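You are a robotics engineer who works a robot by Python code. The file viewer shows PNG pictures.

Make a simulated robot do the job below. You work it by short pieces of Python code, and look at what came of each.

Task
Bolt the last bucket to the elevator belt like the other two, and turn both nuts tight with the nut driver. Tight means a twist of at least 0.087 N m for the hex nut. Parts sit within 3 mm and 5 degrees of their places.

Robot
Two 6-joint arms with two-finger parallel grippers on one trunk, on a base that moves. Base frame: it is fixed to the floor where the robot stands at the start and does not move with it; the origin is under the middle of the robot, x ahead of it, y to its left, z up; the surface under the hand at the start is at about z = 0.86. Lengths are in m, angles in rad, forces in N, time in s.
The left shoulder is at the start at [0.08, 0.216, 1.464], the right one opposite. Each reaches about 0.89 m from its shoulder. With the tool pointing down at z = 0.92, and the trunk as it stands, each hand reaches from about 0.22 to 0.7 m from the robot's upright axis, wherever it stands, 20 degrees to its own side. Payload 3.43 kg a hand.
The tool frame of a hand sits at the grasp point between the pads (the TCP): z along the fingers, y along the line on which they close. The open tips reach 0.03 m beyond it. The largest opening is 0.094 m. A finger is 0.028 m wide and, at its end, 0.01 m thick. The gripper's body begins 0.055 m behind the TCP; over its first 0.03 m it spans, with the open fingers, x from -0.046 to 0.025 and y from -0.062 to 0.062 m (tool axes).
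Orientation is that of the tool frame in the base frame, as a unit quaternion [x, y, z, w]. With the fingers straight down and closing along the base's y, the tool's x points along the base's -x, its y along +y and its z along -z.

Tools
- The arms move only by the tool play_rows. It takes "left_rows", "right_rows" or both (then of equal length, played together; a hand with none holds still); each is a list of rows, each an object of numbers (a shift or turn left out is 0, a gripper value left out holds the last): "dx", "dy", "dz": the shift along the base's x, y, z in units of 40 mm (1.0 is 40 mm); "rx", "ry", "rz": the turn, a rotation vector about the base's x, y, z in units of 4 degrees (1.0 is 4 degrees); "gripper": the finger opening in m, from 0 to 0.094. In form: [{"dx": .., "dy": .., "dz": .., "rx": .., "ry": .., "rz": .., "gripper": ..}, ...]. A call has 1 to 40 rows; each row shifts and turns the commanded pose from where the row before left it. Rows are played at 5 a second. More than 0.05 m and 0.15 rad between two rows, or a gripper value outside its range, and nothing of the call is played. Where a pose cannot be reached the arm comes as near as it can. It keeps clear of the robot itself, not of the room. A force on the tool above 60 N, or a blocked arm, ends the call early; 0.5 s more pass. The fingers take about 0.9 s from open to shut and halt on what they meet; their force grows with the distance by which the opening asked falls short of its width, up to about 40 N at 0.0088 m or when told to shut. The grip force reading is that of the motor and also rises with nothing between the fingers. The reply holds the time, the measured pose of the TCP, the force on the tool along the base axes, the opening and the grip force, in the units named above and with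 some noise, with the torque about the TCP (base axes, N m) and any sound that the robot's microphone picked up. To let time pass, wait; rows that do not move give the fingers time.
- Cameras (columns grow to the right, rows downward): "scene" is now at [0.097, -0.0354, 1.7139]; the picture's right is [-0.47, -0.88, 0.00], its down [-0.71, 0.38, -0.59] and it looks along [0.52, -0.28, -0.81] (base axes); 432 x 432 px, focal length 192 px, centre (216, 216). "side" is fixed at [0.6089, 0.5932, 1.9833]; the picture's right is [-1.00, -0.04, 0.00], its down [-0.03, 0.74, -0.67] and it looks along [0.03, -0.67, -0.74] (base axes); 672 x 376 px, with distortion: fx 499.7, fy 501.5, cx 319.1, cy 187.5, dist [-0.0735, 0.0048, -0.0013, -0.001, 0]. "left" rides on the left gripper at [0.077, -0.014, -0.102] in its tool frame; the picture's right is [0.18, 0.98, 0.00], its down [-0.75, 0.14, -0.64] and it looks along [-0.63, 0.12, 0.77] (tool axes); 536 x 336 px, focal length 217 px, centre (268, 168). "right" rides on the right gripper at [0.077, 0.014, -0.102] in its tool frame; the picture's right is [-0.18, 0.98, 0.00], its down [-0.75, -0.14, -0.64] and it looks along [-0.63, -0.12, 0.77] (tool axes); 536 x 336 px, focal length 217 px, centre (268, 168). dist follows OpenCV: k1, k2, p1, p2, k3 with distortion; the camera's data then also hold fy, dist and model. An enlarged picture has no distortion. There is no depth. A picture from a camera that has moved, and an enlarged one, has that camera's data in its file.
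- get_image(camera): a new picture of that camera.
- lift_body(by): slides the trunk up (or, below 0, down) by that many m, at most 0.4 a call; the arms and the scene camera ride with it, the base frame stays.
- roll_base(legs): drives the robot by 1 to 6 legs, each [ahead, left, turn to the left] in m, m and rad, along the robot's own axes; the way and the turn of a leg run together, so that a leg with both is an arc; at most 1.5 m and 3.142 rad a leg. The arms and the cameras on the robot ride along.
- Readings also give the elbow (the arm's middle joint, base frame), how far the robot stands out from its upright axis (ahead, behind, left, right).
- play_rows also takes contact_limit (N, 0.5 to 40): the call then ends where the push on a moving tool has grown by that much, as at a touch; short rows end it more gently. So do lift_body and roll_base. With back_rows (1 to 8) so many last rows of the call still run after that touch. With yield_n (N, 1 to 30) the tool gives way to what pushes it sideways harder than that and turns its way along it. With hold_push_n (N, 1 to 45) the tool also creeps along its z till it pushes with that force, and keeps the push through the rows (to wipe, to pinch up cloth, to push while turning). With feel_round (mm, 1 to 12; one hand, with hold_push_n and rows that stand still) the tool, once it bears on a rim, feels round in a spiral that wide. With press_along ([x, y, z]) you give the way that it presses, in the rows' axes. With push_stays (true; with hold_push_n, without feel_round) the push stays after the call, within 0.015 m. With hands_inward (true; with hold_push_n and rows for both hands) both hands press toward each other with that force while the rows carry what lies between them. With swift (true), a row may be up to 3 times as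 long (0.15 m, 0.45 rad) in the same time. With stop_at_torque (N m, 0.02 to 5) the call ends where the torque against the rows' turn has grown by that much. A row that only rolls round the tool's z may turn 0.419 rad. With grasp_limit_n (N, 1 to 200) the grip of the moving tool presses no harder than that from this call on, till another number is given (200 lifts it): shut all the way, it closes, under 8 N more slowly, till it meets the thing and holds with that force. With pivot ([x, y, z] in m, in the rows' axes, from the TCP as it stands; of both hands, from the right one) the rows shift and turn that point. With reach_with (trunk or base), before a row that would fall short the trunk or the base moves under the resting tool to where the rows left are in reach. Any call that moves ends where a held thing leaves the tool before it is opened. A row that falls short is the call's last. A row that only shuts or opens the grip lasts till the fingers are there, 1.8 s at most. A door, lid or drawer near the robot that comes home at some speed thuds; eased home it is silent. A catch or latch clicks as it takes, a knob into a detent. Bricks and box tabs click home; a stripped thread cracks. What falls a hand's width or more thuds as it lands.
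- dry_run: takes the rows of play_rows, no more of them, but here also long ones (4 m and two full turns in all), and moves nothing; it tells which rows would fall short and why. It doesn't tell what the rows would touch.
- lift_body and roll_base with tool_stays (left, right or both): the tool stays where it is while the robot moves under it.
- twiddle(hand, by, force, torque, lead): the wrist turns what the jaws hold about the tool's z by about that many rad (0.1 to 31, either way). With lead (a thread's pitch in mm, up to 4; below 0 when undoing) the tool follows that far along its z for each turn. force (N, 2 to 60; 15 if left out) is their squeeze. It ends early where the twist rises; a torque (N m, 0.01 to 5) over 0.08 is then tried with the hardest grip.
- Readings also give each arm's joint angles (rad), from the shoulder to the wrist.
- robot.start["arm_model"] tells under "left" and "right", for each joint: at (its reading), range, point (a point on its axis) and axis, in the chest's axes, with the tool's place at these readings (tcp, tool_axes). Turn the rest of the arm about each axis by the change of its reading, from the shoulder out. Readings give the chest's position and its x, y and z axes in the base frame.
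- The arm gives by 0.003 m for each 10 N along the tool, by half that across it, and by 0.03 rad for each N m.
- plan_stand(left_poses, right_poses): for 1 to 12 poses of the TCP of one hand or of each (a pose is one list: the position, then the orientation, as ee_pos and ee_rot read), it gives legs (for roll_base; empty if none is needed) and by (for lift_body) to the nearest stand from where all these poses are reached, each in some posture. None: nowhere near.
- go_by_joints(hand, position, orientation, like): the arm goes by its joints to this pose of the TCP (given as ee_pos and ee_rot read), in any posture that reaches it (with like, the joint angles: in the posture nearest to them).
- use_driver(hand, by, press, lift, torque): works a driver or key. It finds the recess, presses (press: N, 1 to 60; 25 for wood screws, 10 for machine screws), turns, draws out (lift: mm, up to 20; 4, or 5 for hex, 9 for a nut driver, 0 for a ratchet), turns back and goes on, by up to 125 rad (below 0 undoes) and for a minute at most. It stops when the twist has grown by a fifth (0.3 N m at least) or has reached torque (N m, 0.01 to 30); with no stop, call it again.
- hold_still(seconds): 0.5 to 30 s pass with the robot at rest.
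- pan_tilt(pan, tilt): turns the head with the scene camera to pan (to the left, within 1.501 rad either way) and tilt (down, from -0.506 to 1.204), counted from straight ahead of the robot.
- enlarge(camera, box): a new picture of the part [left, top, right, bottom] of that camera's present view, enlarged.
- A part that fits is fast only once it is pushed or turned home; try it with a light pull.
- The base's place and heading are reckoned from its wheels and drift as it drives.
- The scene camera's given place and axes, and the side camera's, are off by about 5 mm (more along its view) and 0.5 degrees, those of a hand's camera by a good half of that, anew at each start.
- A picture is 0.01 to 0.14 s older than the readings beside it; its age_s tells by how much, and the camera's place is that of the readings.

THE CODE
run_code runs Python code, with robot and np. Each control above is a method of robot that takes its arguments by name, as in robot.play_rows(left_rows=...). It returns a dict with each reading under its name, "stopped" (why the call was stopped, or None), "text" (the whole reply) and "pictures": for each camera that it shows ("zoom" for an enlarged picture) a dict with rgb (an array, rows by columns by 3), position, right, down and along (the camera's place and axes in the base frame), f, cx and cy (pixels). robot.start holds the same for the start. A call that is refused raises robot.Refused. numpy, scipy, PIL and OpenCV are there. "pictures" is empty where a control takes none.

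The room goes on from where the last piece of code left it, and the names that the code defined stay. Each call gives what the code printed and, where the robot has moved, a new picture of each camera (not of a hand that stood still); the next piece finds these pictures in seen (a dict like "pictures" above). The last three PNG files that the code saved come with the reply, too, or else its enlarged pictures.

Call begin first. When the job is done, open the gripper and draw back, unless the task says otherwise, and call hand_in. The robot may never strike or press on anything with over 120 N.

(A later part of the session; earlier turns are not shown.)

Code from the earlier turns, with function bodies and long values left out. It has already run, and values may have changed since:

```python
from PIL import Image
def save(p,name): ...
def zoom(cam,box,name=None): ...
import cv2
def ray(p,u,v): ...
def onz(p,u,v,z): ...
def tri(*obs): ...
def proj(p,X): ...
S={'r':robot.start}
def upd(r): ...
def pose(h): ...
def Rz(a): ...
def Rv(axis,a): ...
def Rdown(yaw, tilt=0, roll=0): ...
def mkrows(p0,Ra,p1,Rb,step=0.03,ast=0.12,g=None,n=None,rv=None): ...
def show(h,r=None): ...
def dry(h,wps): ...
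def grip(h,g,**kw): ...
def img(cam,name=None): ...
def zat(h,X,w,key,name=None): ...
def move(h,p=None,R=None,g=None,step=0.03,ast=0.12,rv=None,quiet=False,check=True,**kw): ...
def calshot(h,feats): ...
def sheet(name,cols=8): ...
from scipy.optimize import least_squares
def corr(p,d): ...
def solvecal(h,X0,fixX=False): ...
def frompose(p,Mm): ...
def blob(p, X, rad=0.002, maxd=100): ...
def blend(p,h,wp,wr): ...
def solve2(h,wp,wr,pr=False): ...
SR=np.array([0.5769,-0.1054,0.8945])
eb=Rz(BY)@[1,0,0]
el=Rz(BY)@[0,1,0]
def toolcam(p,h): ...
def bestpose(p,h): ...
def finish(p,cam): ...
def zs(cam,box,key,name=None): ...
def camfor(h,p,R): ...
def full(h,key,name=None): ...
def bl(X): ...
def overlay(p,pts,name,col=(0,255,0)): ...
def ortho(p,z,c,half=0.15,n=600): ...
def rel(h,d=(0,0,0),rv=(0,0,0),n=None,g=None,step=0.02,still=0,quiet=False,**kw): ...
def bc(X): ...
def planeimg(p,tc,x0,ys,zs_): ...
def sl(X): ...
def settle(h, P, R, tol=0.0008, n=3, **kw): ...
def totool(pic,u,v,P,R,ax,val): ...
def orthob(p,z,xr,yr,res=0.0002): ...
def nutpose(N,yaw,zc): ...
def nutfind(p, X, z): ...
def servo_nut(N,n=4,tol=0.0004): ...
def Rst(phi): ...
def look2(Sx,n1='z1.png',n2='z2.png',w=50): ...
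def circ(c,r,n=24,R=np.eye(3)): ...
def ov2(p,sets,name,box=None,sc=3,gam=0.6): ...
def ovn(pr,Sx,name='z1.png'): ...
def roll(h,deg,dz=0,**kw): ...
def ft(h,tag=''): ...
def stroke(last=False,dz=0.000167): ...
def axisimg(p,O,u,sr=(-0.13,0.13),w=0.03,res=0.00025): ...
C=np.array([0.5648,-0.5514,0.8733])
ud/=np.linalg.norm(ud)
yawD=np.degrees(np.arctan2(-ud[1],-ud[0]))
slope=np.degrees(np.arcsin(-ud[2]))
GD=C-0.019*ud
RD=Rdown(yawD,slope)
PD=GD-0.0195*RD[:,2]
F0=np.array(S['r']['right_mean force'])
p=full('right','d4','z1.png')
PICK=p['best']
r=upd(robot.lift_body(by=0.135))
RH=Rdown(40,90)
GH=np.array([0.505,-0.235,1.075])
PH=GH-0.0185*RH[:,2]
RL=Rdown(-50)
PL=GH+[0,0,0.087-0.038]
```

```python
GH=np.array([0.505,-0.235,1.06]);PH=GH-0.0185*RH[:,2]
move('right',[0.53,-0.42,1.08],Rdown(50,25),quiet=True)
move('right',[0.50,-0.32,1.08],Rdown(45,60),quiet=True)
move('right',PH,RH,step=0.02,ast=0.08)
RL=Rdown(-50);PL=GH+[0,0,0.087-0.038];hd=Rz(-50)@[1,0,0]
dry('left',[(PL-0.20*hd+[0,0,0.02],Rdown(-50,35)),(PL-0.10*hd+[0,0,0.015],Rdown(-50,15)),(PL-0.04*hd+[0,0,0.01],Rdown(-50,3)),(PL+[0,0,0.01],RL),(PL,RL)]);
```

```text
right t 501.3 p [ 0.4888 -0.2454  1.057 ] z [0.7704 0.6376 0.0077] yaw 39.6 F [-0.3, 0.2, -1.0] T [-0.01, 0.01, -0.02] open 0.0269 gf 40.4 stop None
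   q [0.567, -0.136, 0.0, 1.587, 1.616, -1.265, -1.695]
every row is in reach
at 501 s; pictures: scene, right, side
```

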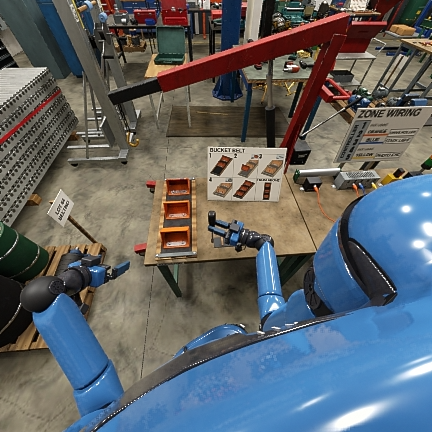

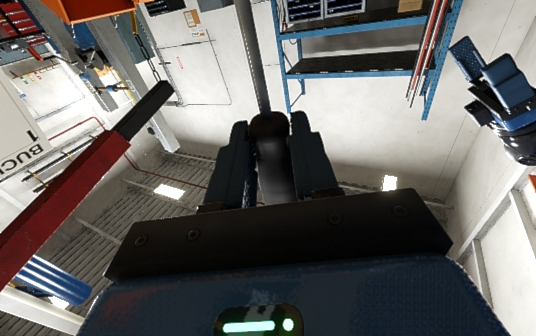

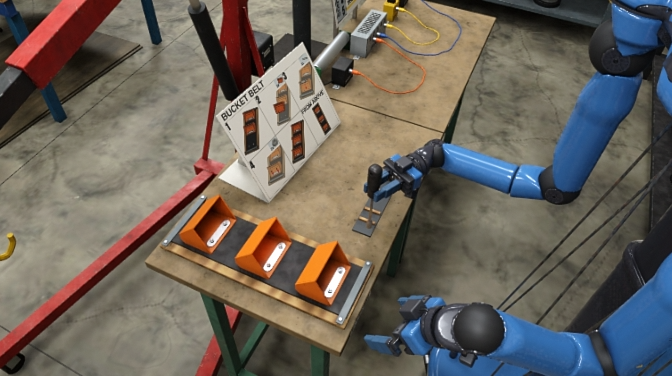

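```python
move('left',PL-0.20*hd+[0,0,0.0],Rdown(-50,35),g=0.094,quiet=True)
upd(robot.hold_still(seconds=0.7));show('left');show('right')
e1=zs('left',[140,0,400,200],'e1','z1.png')
h2_=Rz(-5)@[1,0,0]
R2=Rdown(-100,30);P2=PL-0.15*(Rz(-100)@[1,0,0])+[0,0,0.0]
dry('left',[(P2,R2)]);
```

```text
left t 504.4 p [ 0.3757 -0.0821  1.1079] z [ 0.3721 -0.4343 -0.8203] yaw -49.9 F [0.6, -1.1, 0.2] T [-0.01, 0.02, 0.02] open 0.094 gf 0.0 stop None
   q [-0.759, -0.052, 0.0, 2.211, 0.059, -1.552, -0.096]
right t 504.4 p [ 0.4893 -0.2458  1.0573] z [0.7698 0.6382 0.0059] yaw 39.7 F [-0.6, 0.4, -1.6] T [-0.01, 0.04, -0.01] open 0.0269 gf 39.9 stop None
   q [0.569, -0.136, 0.0, 1.588, 1.613, -1.265, -1.693]
every row is in reach
at 504 s; pictures: scene, right, left, side, z1.png
```

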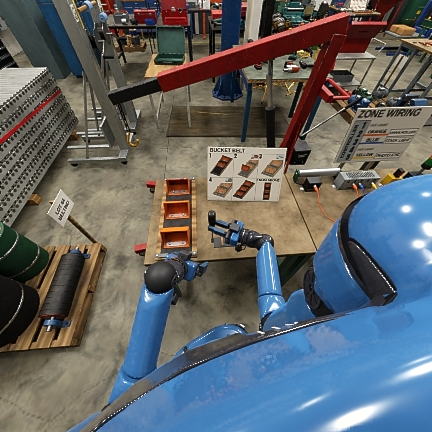

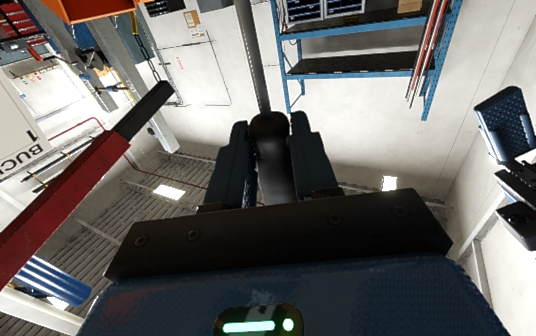

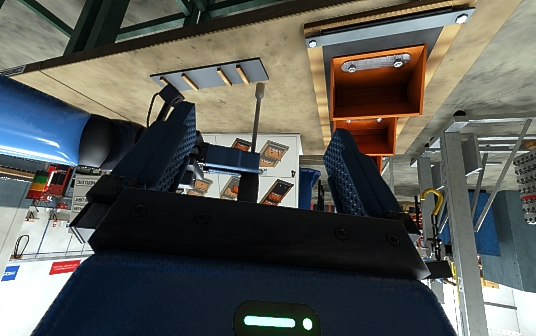

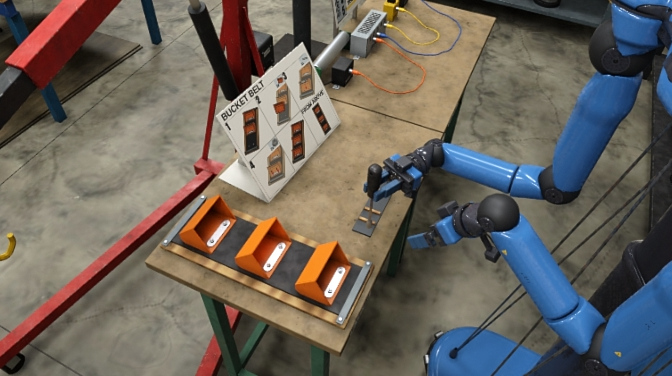

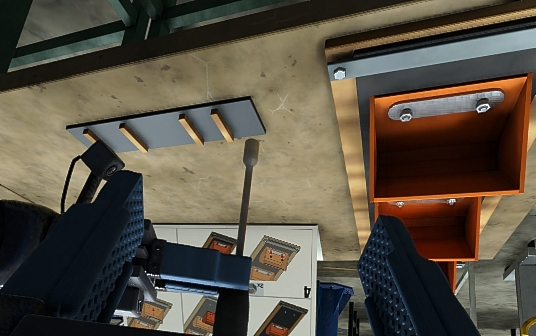

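```python
e1=zs('left',[200,70,310,210],'e1');e2=zs('right',[200,0,340,210],'e2')
Pr,Rr=e2['best'];O=Pr+Rr@np.array([0.019,0,0.0185]);u=Rr[:,0];print(O,u)
def axisimg(p,O,u,sr=(-0.13,0.14),w=0.025,res=0.00025,gam=0.6):
    v=np.cross(u,O-p['position']);v/=np.linalg.norm(v)
    s=np.arange(sr[0],sr[1],res);t=np.arange(-w,w,res);Tt,Ss=np.meshgrid(t,s,indexing='ij')
    W=O+Ss[...,None]*u+Tt[...,None]*v;uv=proj(p,W).astype(np.float32)-0.5
    im=cv2.remap(np.ascontiguousarray(p['rgb']).astype(np.uint8),uv[...,0],uv[...,1],cv2.INTER_LINEAR)
    im=(255*(im/255.)**gam).astype(np.uint8);k=int(round(0.01/res));mid=len(t)//2
    im[mid%k::k,::6]=(0,255,0);im[::6,::k]=(0,255,0);im[mid,::3]=(255,0,0);print('down in picture =',v);return im
Image.fromarray(np.vstack([axisimg(e1,O,u),axisimg(e2,O,u)])).save('z1.png')
```

```text
[ 0.5033 -0.2335  1.0391] [ 0.0018  0.0066 -1.    ]
down in picture = [-0.7392 -0.6735 -0.0057]
down in picture = [ 0.5597 -0.8287 -0.0045]
at 504 s; pictures: z1.png
```

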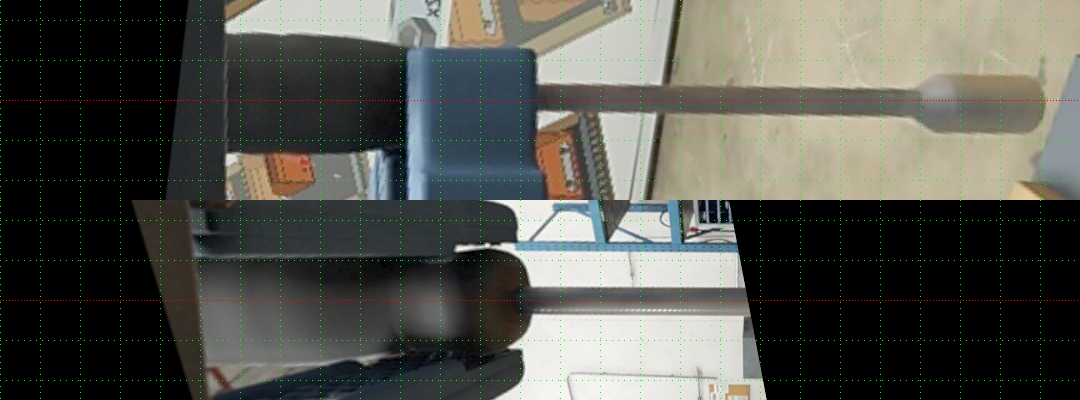

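```python
v1=np.array([-0.7392,-0.6735,-0.0057]);v2=np.array([0.5597,-0.8287,-0.0045])
Oa=O-0.00075*v1+0.00025*v2;ua=u+0.0152*v1;ua/=np.linalg.norm(ua)
def Ralong(z,yaw):
    y=Rz(yaw)@[0,1,0];y=y-z*(y@z);y/=np.linalg.norm(y);return np.stack([np.cross(y,z),y,z],1)
RL=Ralong(ua,-50.3);PL=Oa-0.068*ua;print(PL,ua)
move('left',PL-0.11*hd+[0,0,0.012],Rdown(-50,15),g=0.07,quiet=True)
move('left',PL-0.055*hd+[0,0,0.012],Rdown(-50,4),step=0.015,quiet=True)
move('left',PL+[0,0,0.012],RL,step=0.01,contact_limit=4)
settle('left',PL+[0,0,0.012],RL,n=2)
e3=zs('left',[190,40,350,200],'e3','z1.png')
zoom('side',[330,130,440,230],'z2.png');
```

```text
[ 0.5047 -0.2329  1.1071] [-0.0095 -0.0036 -0.9999]
left t 509.6 p [ 0.504  -0.232   1.1191] z [-0.0053 -0.0019 -1.    ] yaw -50.3 F [0.1, 0.5, 0.7] T [0.02, 0.0, -0.01] open 0.0699 gf 0.0 stop None
   q [-0.812, 0.859, 0.0, 0.948, 0.005, -1.806, -0.066]
left left over mm [ 0.561  -0.2459 -0.5701] deg [-0.2628 -0.176   0.1092]
at 511 s; pictures: scene, left, side, z1.png, z2.png
```

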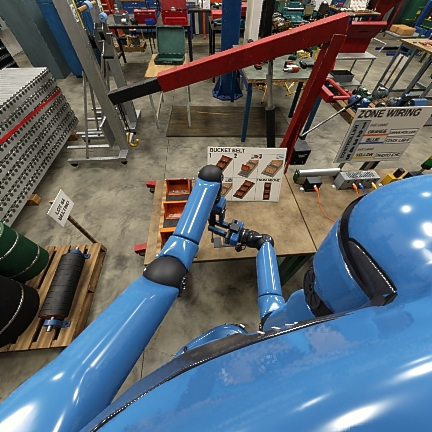

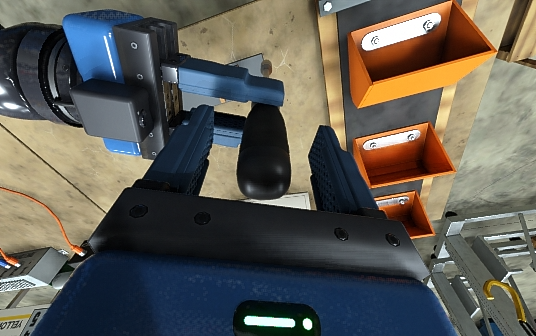

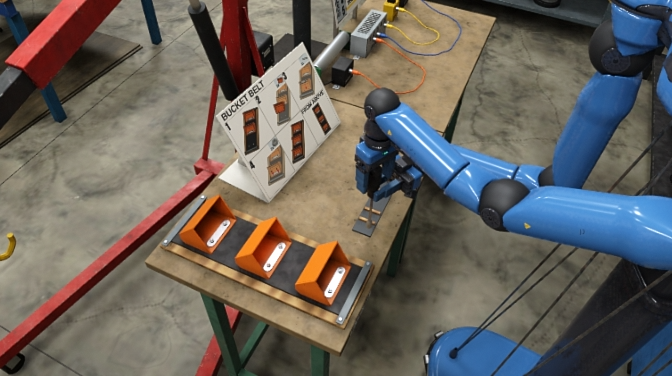

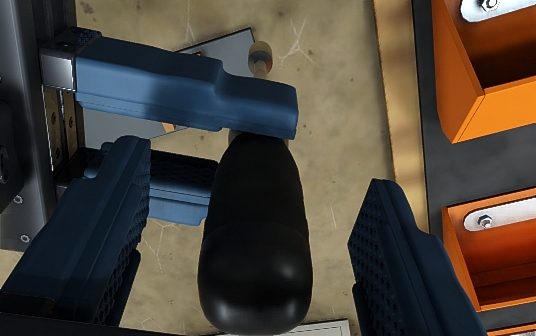

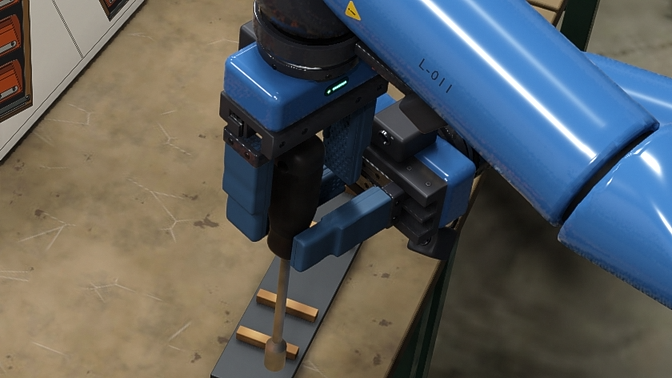

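```python
rel('left',[0.0004,-0.0002,-0.012],[-0.15,-0.1,0],step=0.004,contact_limit=4,quiet=True)
settle('left',PL,RL,n=3,tol=0.0006)
e3=zs('left',[200,50,340,215],'e3');Pl,Rl=e3['best']
im=axisimg(e3,Pl,Rl[:,2],(-0.06,0.21));Image.fromarray(im).save('z1.png')
print(Rl.T@(Oa-Pl)*1000,Rl.T@(Oa+0.129*ua-Pl)*1000)
```

```text
left left over mm [ 1.0353  1.303  -0.5594] deg [-0.0894  0.1665  0.0644]
down in picture = [-0.658  -0.753   0.0059]
[ 0.3853  1.412  68.5495] [  0.4683   0.9946 197.5488]
at 515 s; pictures: scene, left, side, z1.png
```

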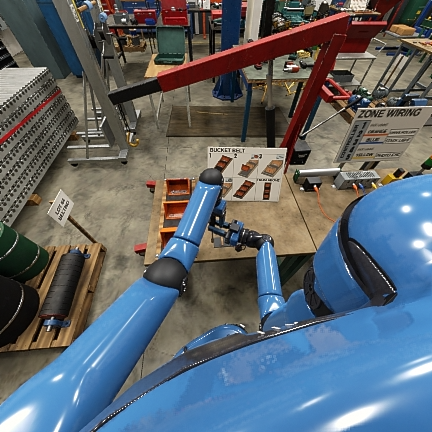

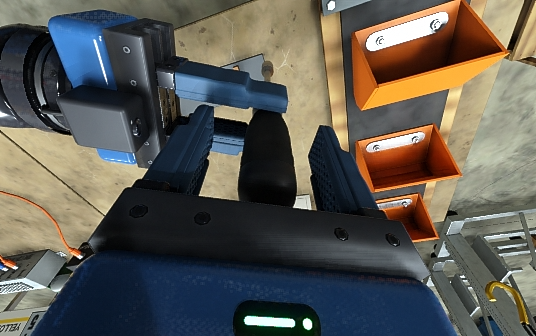

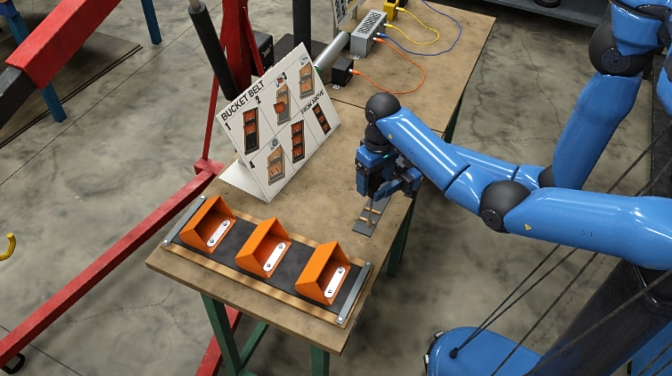

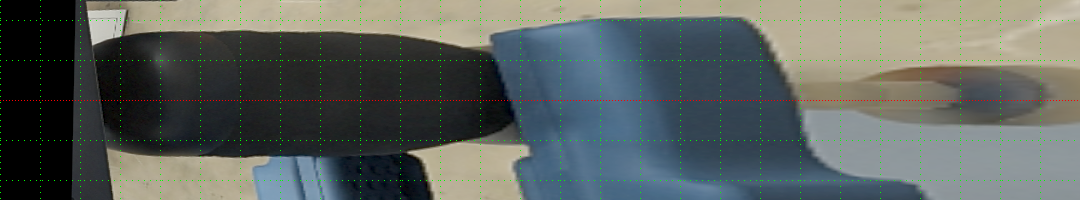

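```python
rel('left',Rl@np.array([0.0002,0.0011,0]),n=1,still=3,quiet=True)
e3=zs('left',[200,50,340,215],'e3');Pl,Rl=e3['best'];print(Rl.T@(Oa-Pl)*1000,Rl.T@(Oa+0.129*ua-Pl)*1000)
grip('left',0.042);grip('left',0.0,grasp_limit_n=200)
upd(robot.hold_still(seconds=0.7));show('left');show('right')
e3=zs('left',[200,50,340,215],'e3');Pl,Rl=e3['best']
im=axisimg(e3,Pl,Rl[:,2],(-0.06,0.21));Image.fromarray(im).save('z1.png')
zoom('side',[330,130,440,230],'z2.png');
```

```text
[ 0.1344  1.6236 68.5093] [  0.3227   1.2984 197.5087]
left t 516.9 p [ 0.5026 -0.2345  1.1082] z [-0.008  -0.0029 -1.    ] yaw -50.3 F [0.4, 0.4, -0.4] T [-0.03, 0.02, -0.01] open 0.0419 gf 0.1 stop None
   q [-0.812, 0.86, 0.0, 0.908, 0.007, -1.77, -0.066]
left t 518.1 p [ 0.503  -0.234   1.1083] z [-0.0035 -0.0028 -1.    ] yaw -49.8 F [1.9, -1.1, 0.3] T [-0.02, -0.03, 0.4] open 0.0302 gf 40.1 stop None
   q [-0.812, 0.859, 0.0, 0.909, 0.005, -1.77, -0.054]
left t 518.8 p [ 0.5031 -0.234   1.1083] z [-0.0035 -0.0028 -1.    ] yaw -49.8 F [1.8, -1.7, -0.2] T [-0.07, -0.1, 0.38] open 0.0302 gf 39.7 stop None
   q [-0.812, 0.859, 0.0, 0.911, 0.005, -1.77, -0.056]
right t 518.8 p [ 0.4886 -0.2448  1.0572] z [0.7743 0.6327 0.0068] yaw 39.3 F [-2.8, 1.0, -1.4] T [-0.02, -0.04, -0.34] open 0.0268 gf 39.8 stop None
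   q [0.567, -0.141, 0.0, 1.593, 1.616, -1.255, -1.696]
down in picture = [-0.6504 -0.7596  0.0042]
at 519 s; pictures: scene, right, left, side, z1.png, z2.png
```

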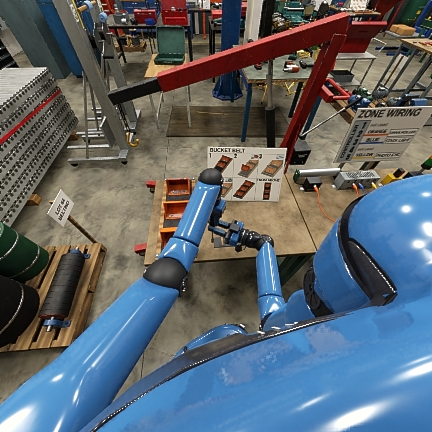

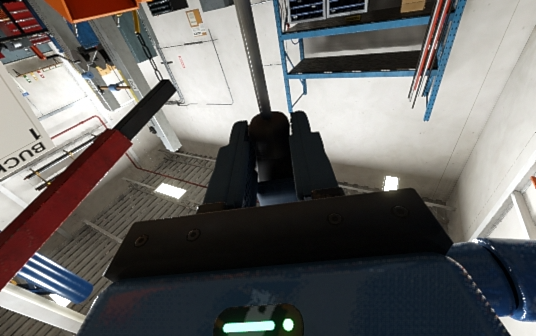

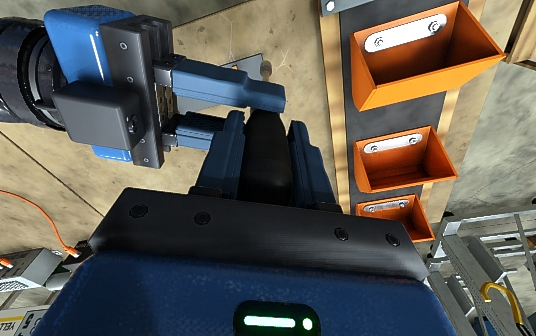

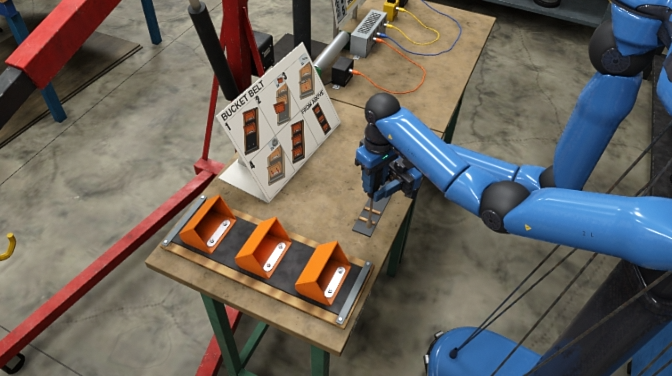

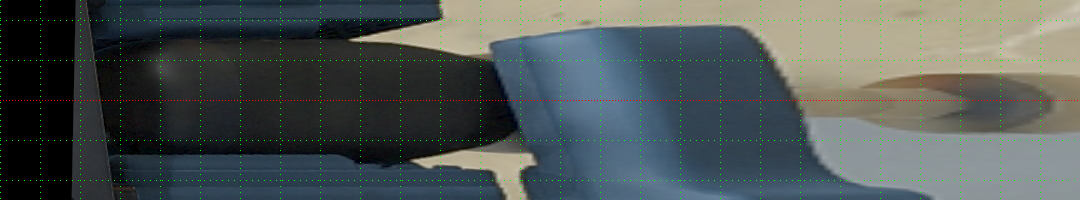

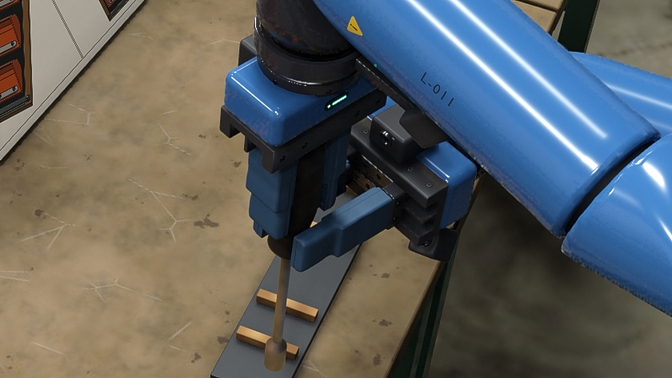

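```python
HAND={'left':e3['best'],'right':full('right','_')['best']}
grip('right',0.032);show('left')
grip('right',0.055)
upd(robot.hold_still(seconds=0.5));show('left')
rel('right',-0.06*RH[:,2],step=0.012,contact_limit=4)
upd(robot.hold_still(seconds=0.7));show('left')
e3=zs('left',[200,50,340,215],'e3');Pl,Rl=e3['best']
e4=zs('right',[170,0,370,200],'e4','z2.png')
Image.fromarray(np.vstack([axisimg(e3,Pl,Rl[:,2],(-0.06,0.21)),axisimg(e4,Pl,Rl[:,2],(-0.06,0.21))])).save('z1.png')
```

```text
right t 519.6 p [ 0.4893 -0.2453  1.0569] z [0.7704 0.6376 0.0068] yaw 39.6 F [-0.5, -0.2, 0.4] T [-0.02, 0.03, 0.04] open 0.0321 gf 0.1 stop None
   q [0.569, -0.134, 0.0, 1.587, 1.616, -1.265, -1.696]
left t 519.6 p [ 0.5038 -0.2319  1.1065] z [-0.0045 -0.0001 -1.    ] yaw -50.4 F [0.9, 0.5, 0.0] T [-0.01, -0.02, -0.03] open 0.0301 gf 39.4 stop None
   q [-0.812, 0.859, 0.0, 0.909, 0.005, -1.77, -0.068]
right t 520.6 p [ 0.4887 -0.245   1.0574] z [0.7695 0.6386 0.0072] yaw 39.7 F [-0.4, -0.3, -0.2] T [0.02, 0.0, 0.0] open 0.055 gf 0.1 stop None
   q [0.569, -0.136, 0.0, 1.59, 1.614, -1.265, -1.695]
left t 521.1 p [ 0.5041 -0.2319  1.1068] z [-0.0053 -0.0019 -1.    ] yaw -50.3 F [0.4, -0.2, 0.0] T [0.0, 0.02, -0.02] open 0.0301 gf 39.6 stop None
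   q [-0.812, 0.859, 0.0, 0.909, 0.005, -1.77, -0.066]
right t 524.0 p [ 0.4437 -0.2841  1.0571] z [0.7698 0.6382 0.0049] yaw 39.7 F [-0.3, -0.2, -0.1] T [-0.02, 0.0, 0.06] open 0.055 gf 0.0 stop None
   q [0.77, -0.171, 0.0, 1.62, 1.59, -1.464, -1.689]
left t 524.7 p [ 0.504  -0.2319  1.1068] z [-0.0053 -0.0019 -1.    ] yaw -50.2 F [1.6, -0.3, 0.4] T [0.01, 0.03, -0.02] open 0.0301 gf 40.3 stop None
   q [-0.812, 0.859, 0.0, 0.909, 0.005, -1.77, -0.066]
down in picture = [-0.6568 -0.754   0.0042]
down in picture = [ 0.5901 -0.8073 -0.0018]
at 525 s; pictures: scene, right, side, z2.png, z1.png
```

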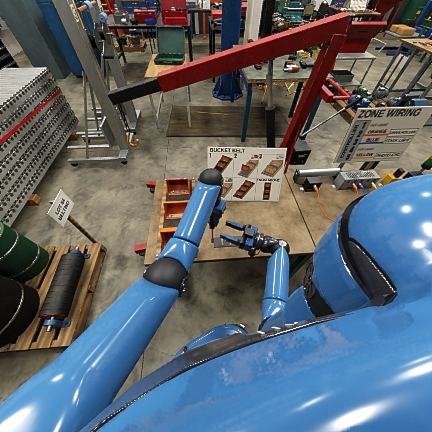

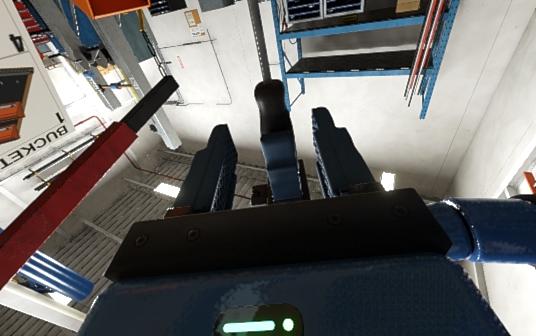

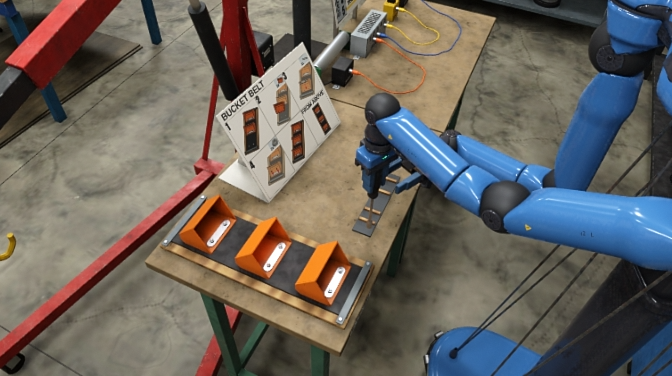

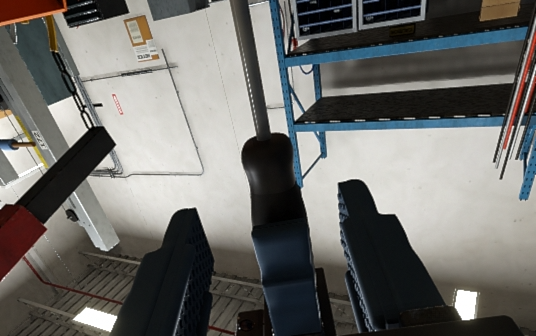

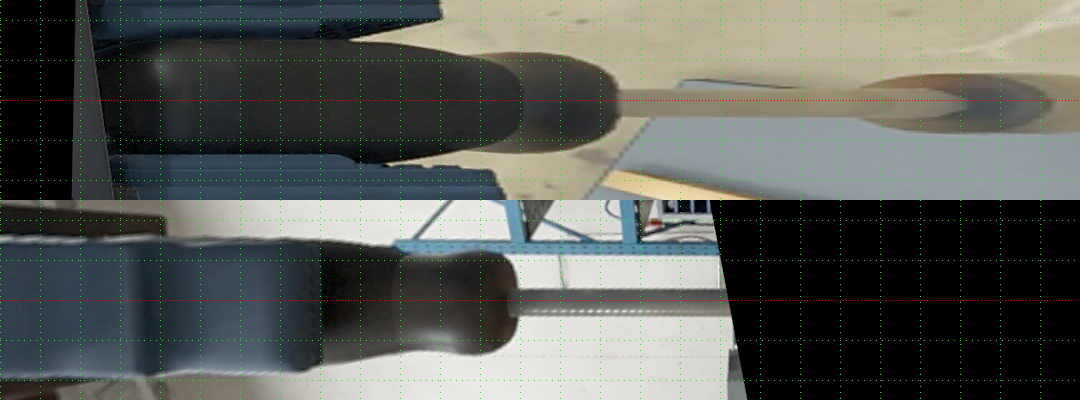

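```python
TIP=np.array([0.0,-0.0006,0.1975])
Rd=Rdown(-47)
def Pd(Sx,z,R=None): return np.array([Sx[0],Sx[1],z])-(Rd if R is None else R)@TIP
rel('left',[0,0,0.025],quiet=True)
move('left',Pd(SR-0.04*eb-0.05*el,0.935),Rd,step=0.02,quiet=True)
move('left',Pd(SR-0.03*eb,0.93),Rd,step=0.02,quiet=True)
move('left',Pd(SR,0.915),Rd,step=0.01,contact_limit=4)
dry('right',[([0.44,-0.24,1.0],Rdown(25,60)),([0.465,-0.13,0.94],Rdown(12,48))])
move('right',[0.44,-0.24,1.0],Rdown(25,60),g=0.094,quiet=True)
move('right',[0.465,-0.13,0.94],Rdown(12,48),step=0.02,quiet=True)
settle('left',Pd(SR,0.903),Rd,n=3,contact_limit=4)
o1=zat('right',SR+[0,0,0.008],60,'o1','z1.png')
o2=zat('left',SR+[0,0,0.004],40,'o2','z2.png')
```

```text
left t 530.0 p [ 0.5763 -0.1051  1.1122] z [-0.001   0.0026 -1.    ] yaw -46.7 F [-0.2, 0.5, -2.2] T [-0.01, 0.0, 0.0] open 0.0301 gf 40.0 stop None
   q [-0.576, 0.761, 0.0, 1.112, 0.0, -1.874, -0.243]
right hand would fall short: row 1, 2, 3, 4 (row 1: the arm would meet the robot's body; short by 0.01 m and 0.087 rad; another posture of the arm reaches the last pose; with reach_with the robot looks for a place from which the rows are in reach)
Traceback (most recent call last):
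  File "code83", line 10, in <module>
    move('right',[0.44,-0.24,1.0],Rdown(25,60),g=0.094,quiet=True)
    ~~~~^^^^^^^^^^^^^^^^^^^^^^^^^^^^^^^^^^^^^^^^^^^^^^^^^^^^^^^^^^
  File "code7", line 9, in move
    if 'every row is in reach' not in t: raise RuntimeError(t)
                                         ^^^^^^^^^^^^^^^^^^^^^
RuntimeError: right hand would fall short: row 3, 4, 5 (row 3: the arm would meet the robot's body; short by 0.015 m and 0.122 rad; the last pose is in reach with the trunk moved by -0.15 m; with reach_with the robot looks for a place from which the rows are in reach)
at 530 s; pictures: scene, left, side
```

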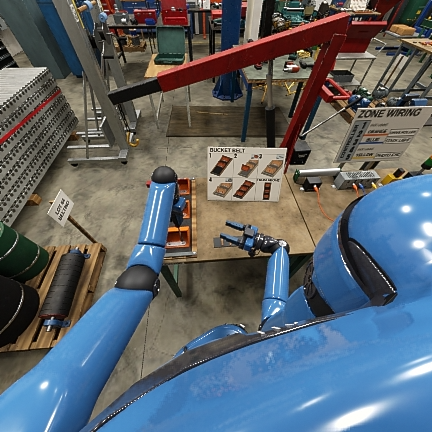

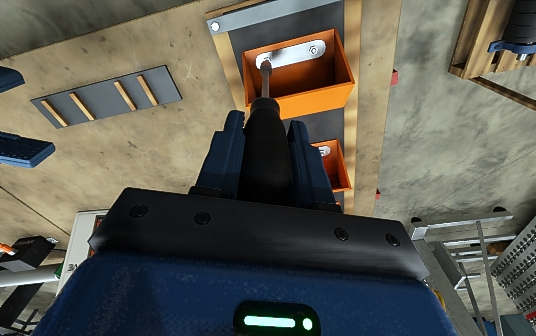

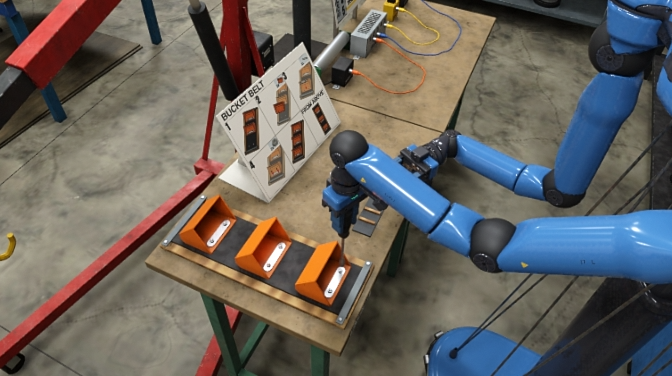

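```python
for P_,R_ in [([0.49,-0.15,0.945],Rdown(22,30)),([0.485,-0.16,0.945],Rdown(25,40)),([0.48,-0.13,0.95],Rdown(10,30)),([0.50,-0.17,0.945],Rdown(35,35))]:
    dry('right',[([0.47,-0.27,1.03],Rdown(35,45)),(P_,R_)])
```

```text
every row is in reach
every row is in reach
every row is in reach
every row is in reach
at 530 s; pictures: scene, side
```

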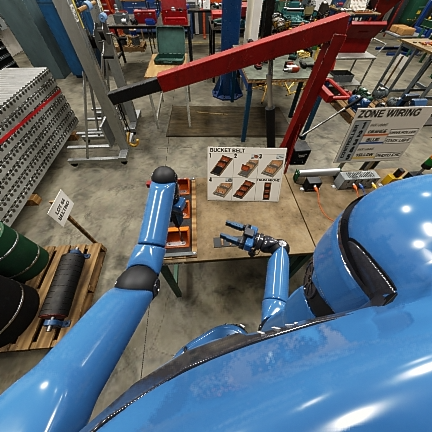

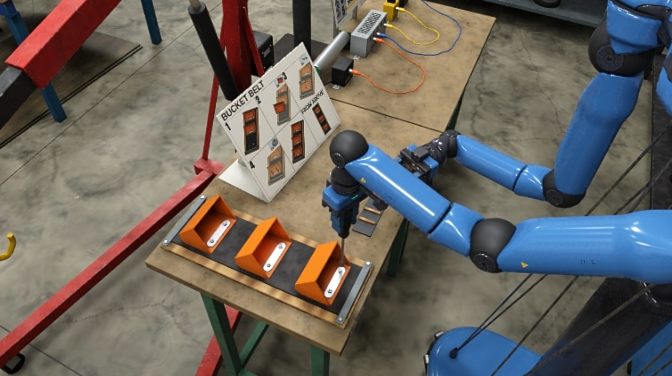

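```python
move('right',[0.47,-0.27,1.03],Rdown(35,45),g=0.094,quiet=True)
move('right',[0.485,-0.15,0.945],Rdown(22,40),step=0.02,quiet=True)
settle('left',Pd(SR,0.903),Rd,n=3,contact_limit=4)
o1=zat('right',SR+[0,0,0.008],70,'o1','z1.png')
o2=zat('left',SR+[0,0,0.004],45,'o2','z2.png')
```

```text
left left over mm [-0.4354  1.097  -0.8419] deg [-0.0616 -0.0793  0.3268]
at 537 s; pictures: scene, right, left, side, z1.png, z2.png
```

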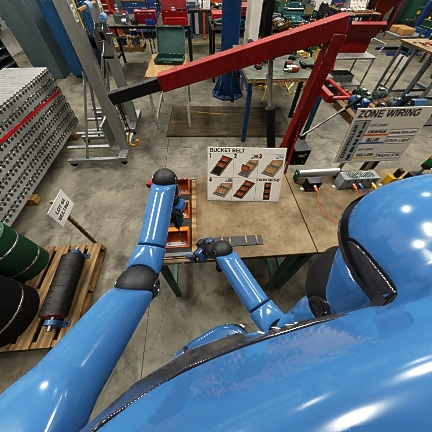

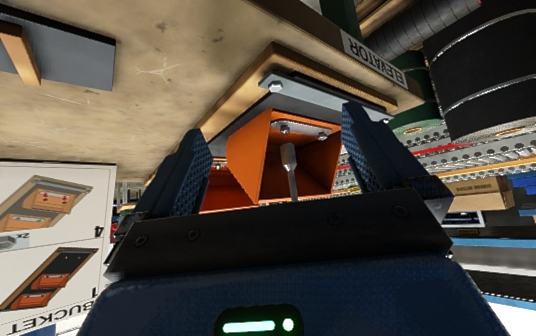

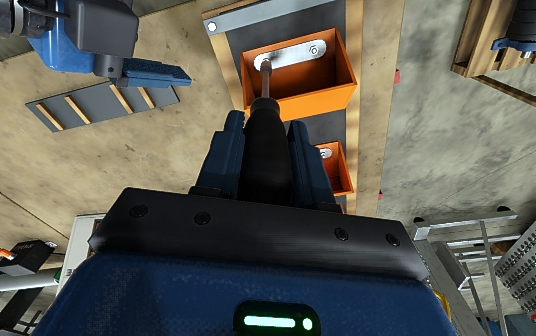

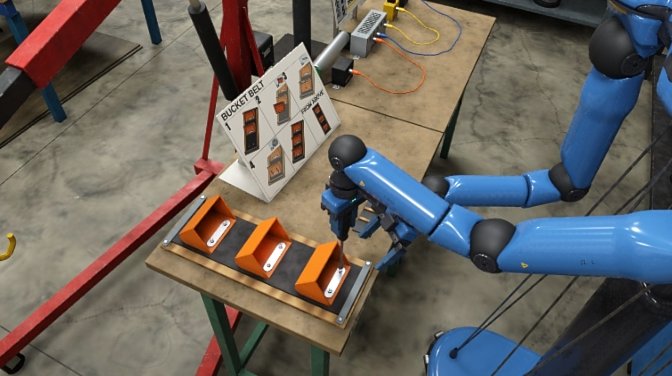

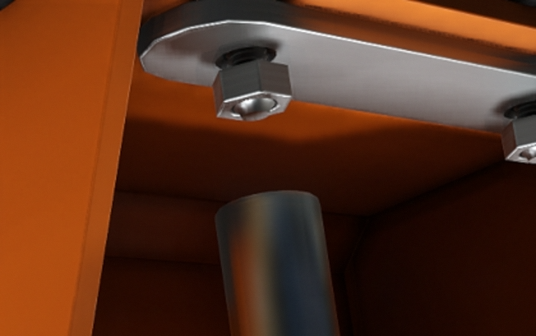

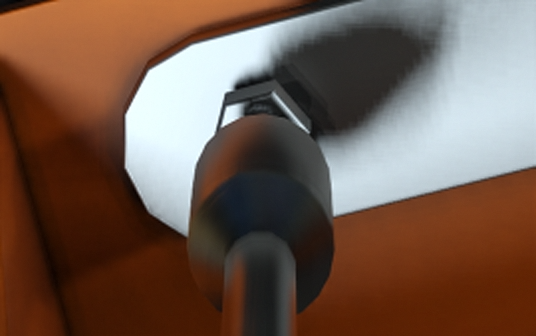

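```python
Pl,Rl=o2['best']
def fitcirc(obs,c0,r,R=np.eye(3)):
    def res(c):
        out=[]
        for p,pts in obs:
            uv=proj(p,circ(c,r,720,R));sc=np.linalg.norm(c-p['position'])/p['f']*1000
            for q in pts: out.append(np.min(np.linalg.norm(uv-q,axis=1))*sc)
        return out
    s=least_squares(res,c0,diff_step=None,x_scale=0.001,jac='3-point');return s.x,np.round(s.fun,2)
print('stud tip px',proj(o1,SR),proj(o2,SR))
tipw,e=tri((o1,268,207),(o2,260.5,181));print(bc(tipw),e,Rl.T@(tipw-Pl)*1000)
a=ov2(o1,[(circ(tipw,0.00725),(0,255,0)),(circ(SR,0.002),(255,0,0))],None,(160,40,380,260),2)
b=ov2(o2,[(circ(tipw,0.00725),(0,255,0)),(circ(SR,0.002),(255,0,0)),(circ(SR-[0,0,0.0015],0.0058),(255,0,0))],None,(160,40,380,260),2)
Image.fromarray(np.hstack([a,b])).save('z1.png')
```

```text
stud tip px [255.9934 110.5719] [270.1763 154.7739]
[ -1.0141 -32.8872 909.1733] [0.3, 0.3] [  1.3239  -1.3591 192.1716]
at 537 s; pictures: z1.png
```

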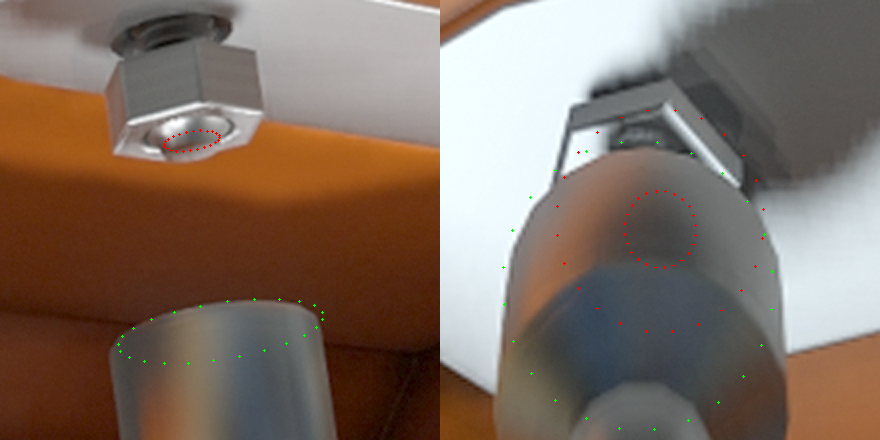

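```python
TIP=np.array([0.001,-0.0012,0.1925])
rel('left',[0,0,-0.010],step=0.003,contact_limit=3,still=3)
o1=zat('right',SR+[0,0,0.008],70,'o1','z1.png')
o2=zat('left',SR+[0,0,0.004],45,'o2','z2.png')
Pl,Rl=o2['best'];print(bc(Pl+Rl@TIP),Rl[:,2])
```

```text
left t 538.7 p [ 0.58   -0.1048  1.0913] z [-0.0018  0.0008 -1.    ] yaw -47.3 F [0.4, 0.1, -1.0] T [-0.01, -0.01, 0.0] open 0.0301 gf 40.3 stop None
   q [-0.572, 0.756, 0.0, 1.054, 0.0, -1.812, -0.253]
[  0.263  -31.2581 898.387 ] [-0.0013  0.0012 -1.    ]
at 539 s; pictures: scene, left, side, z1.png, z2.png
```

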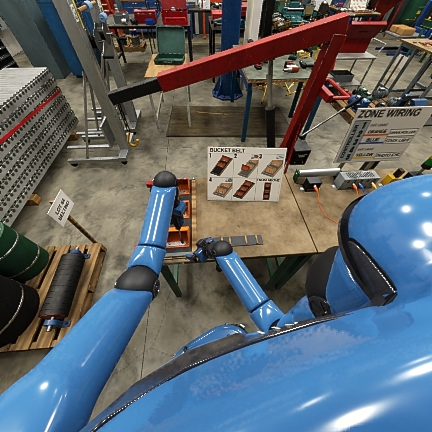

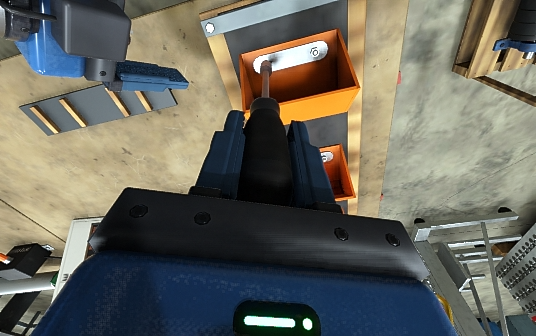

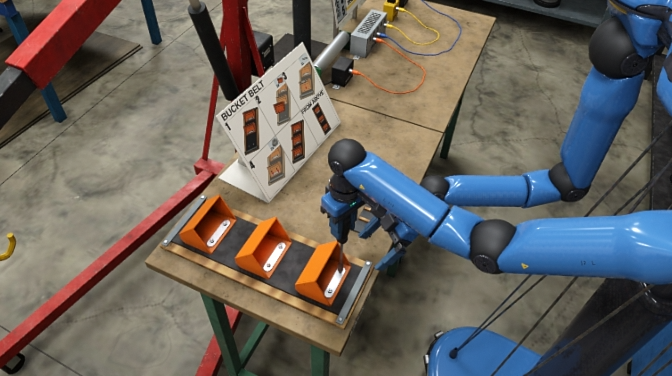

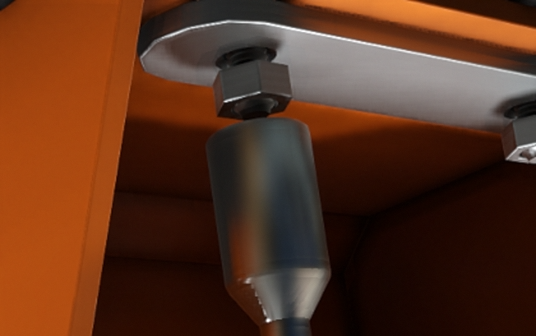

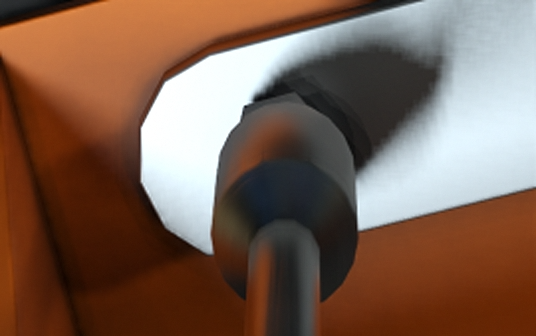

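```python
r=upd(robot.use_driver(hand='left',by=40,press=10,lift=9,torque=0.2));print(r['text'])
o1=zat('right',SR+[0,0,0.004],70,'o1','z1.png')
o2=zat('left',SR+[0,0,0.004],45,'o2','z2.png')
Pl,Rl=o2['best'];print(bc(Pl+Rl@TIP),Rl[:,2])
```

```text
time: 586.0
left_ee_pos: [0.5662, -0.1018, 1.0786]
left_ee_rot: [0.818, 0.575, 0.017, 0.006]
left_wrist_force: [0.0, -0.2, 1.2]
left_wrist_torque: [0.16, 0.02, 0.0]
left_opening: 0.0297
left_gripper_force: 39.5
left_joint angles: [-0.586, 0.689, 0.0, 1.141, -0.026, -1.806, -1.337]
left_elbow: [0.2972, 0.0732, 1.2391]
right_ee_pos: [0.485, -0.152, 0.9439]
right_ee_rot: [-0.179, 0.923, 0.068, 0.334]
right_wrist_force: [-1.0, -0.3, 0.0]
right_wrist_torque: [-0.01, 0.01, 0.02]
right_opening: 0.0938
right_gripper_force: 0.0
right_joint angles: [-0.051, -0.197, 0.0, 1.789, 0.269, -0.941, -0.417]
right_elbow: [0.0468, -0.2163, 1.1345]
trunk travel left (down, up): [-0.827, 0.013]
robot x, y, heading: [-0.0006, -0.0015, -0.0]
stands out: [0.619, 0.332, 0.312, 0.305]
chest position: [0.0017, -0.001, 1.4941]
chest axes: [[1.0, -0.0003, -0.0006], [0.0003, 1.0, 0.0006], [0.0006, -0.0006, 1.0]]
head pan, tilt: [-0.487, 0.939]
turned: 0.925
stopped: the bit has left its recess
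[ -7.1313 -27.8499 886.1563] [ 0.0339  0.0085 -0.9994]
at 586 s; pictures: scene, left, side, z1.png, z2.png
```

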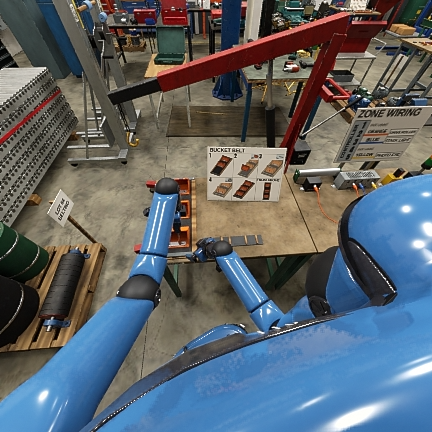

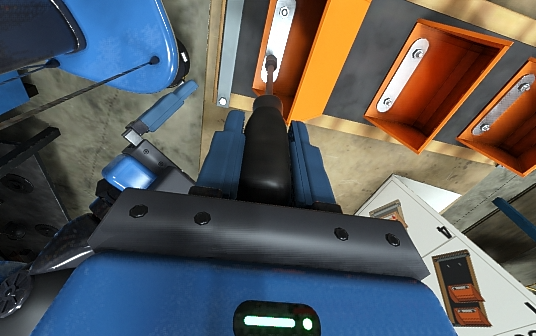

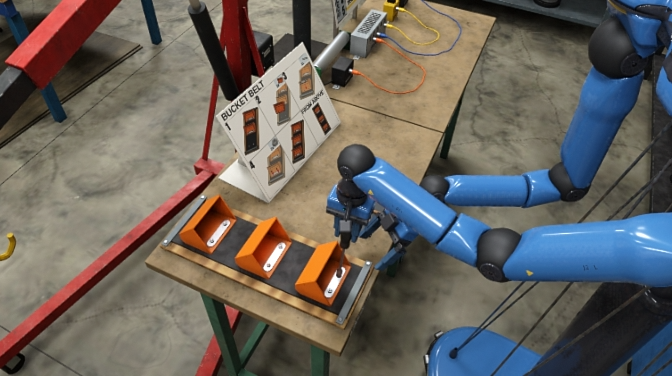

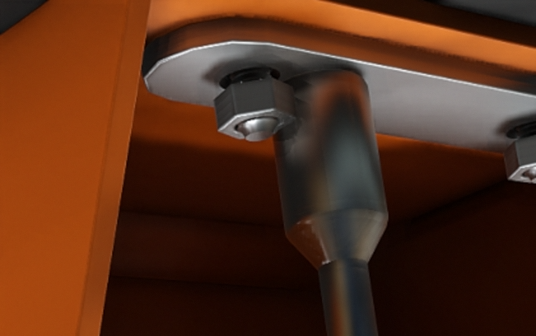

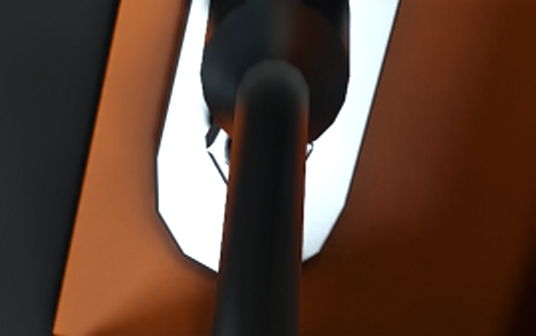

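```python
rel('left',[0,0,0.022],step=0.004,contact_limit=5)
P,R=pose('left');tipn=P+R@TIP
move('left',tipn-Rd@TIP,Rd,step=0.01,ast=0.08)
upd(robot.hold_still(seconds=0.7))
o1=zat('right',SR+[0,0,0.012],90,'o1','z1.png')
o2=zs('left',[225,35,315,125],'o2','z2.png');Pl,Rl=o2['best']
o3=zs('left',[200,50,340,215],'o3');o4=zs('right',[220,100,370,205],'o4')
Image.fromarray(np.vstack([axisimg(o3,Pl,Rl[:,2],(-0.06,0.21)),axisimg(o4,Pl,Rl[:,2],(-0.06,0.21))])).save('z3.png');print(Rl)
```

```text
left t 587.6 p [ 0.5666 -0.1002  1.1018] z [ 0.0349  0.0025 -0.9994] yaw -110.0 F [0.8, -0.1, -0.8] T [-0.02, 0.06, 0.01] open 0.0297 gf 40.3 stop None
   q [-0.585, 0.698, 0.0, 1.19, -0.023, -1.862, -1.342]
left t 590.9 p [ 0.5729 -0.0996  1.1019] z [ 0.  0. -1.] yaw -46.8 F [-0.9, 0.3, -0.2] T [0.0, -0.01, -0.01] open 0.0297 gf 39.9 stop None
   q [-0.569, 0.731, 0.0, 1.133, 0.0, -1.862, -0.251]
down in picture = [-0.6124 -0.7906 -0.0001]
down in picture = [ 0.3845 -0.9231  0.0016]
[[-0.6823  0.7311  0.0015]
 [ 0.7311  0.6823 -0.0011]
 [-0.0019  0.0004 -1.    ]]
at 592 s; pictures: scene, left, side, z1.png, z2.png, z3.png
```

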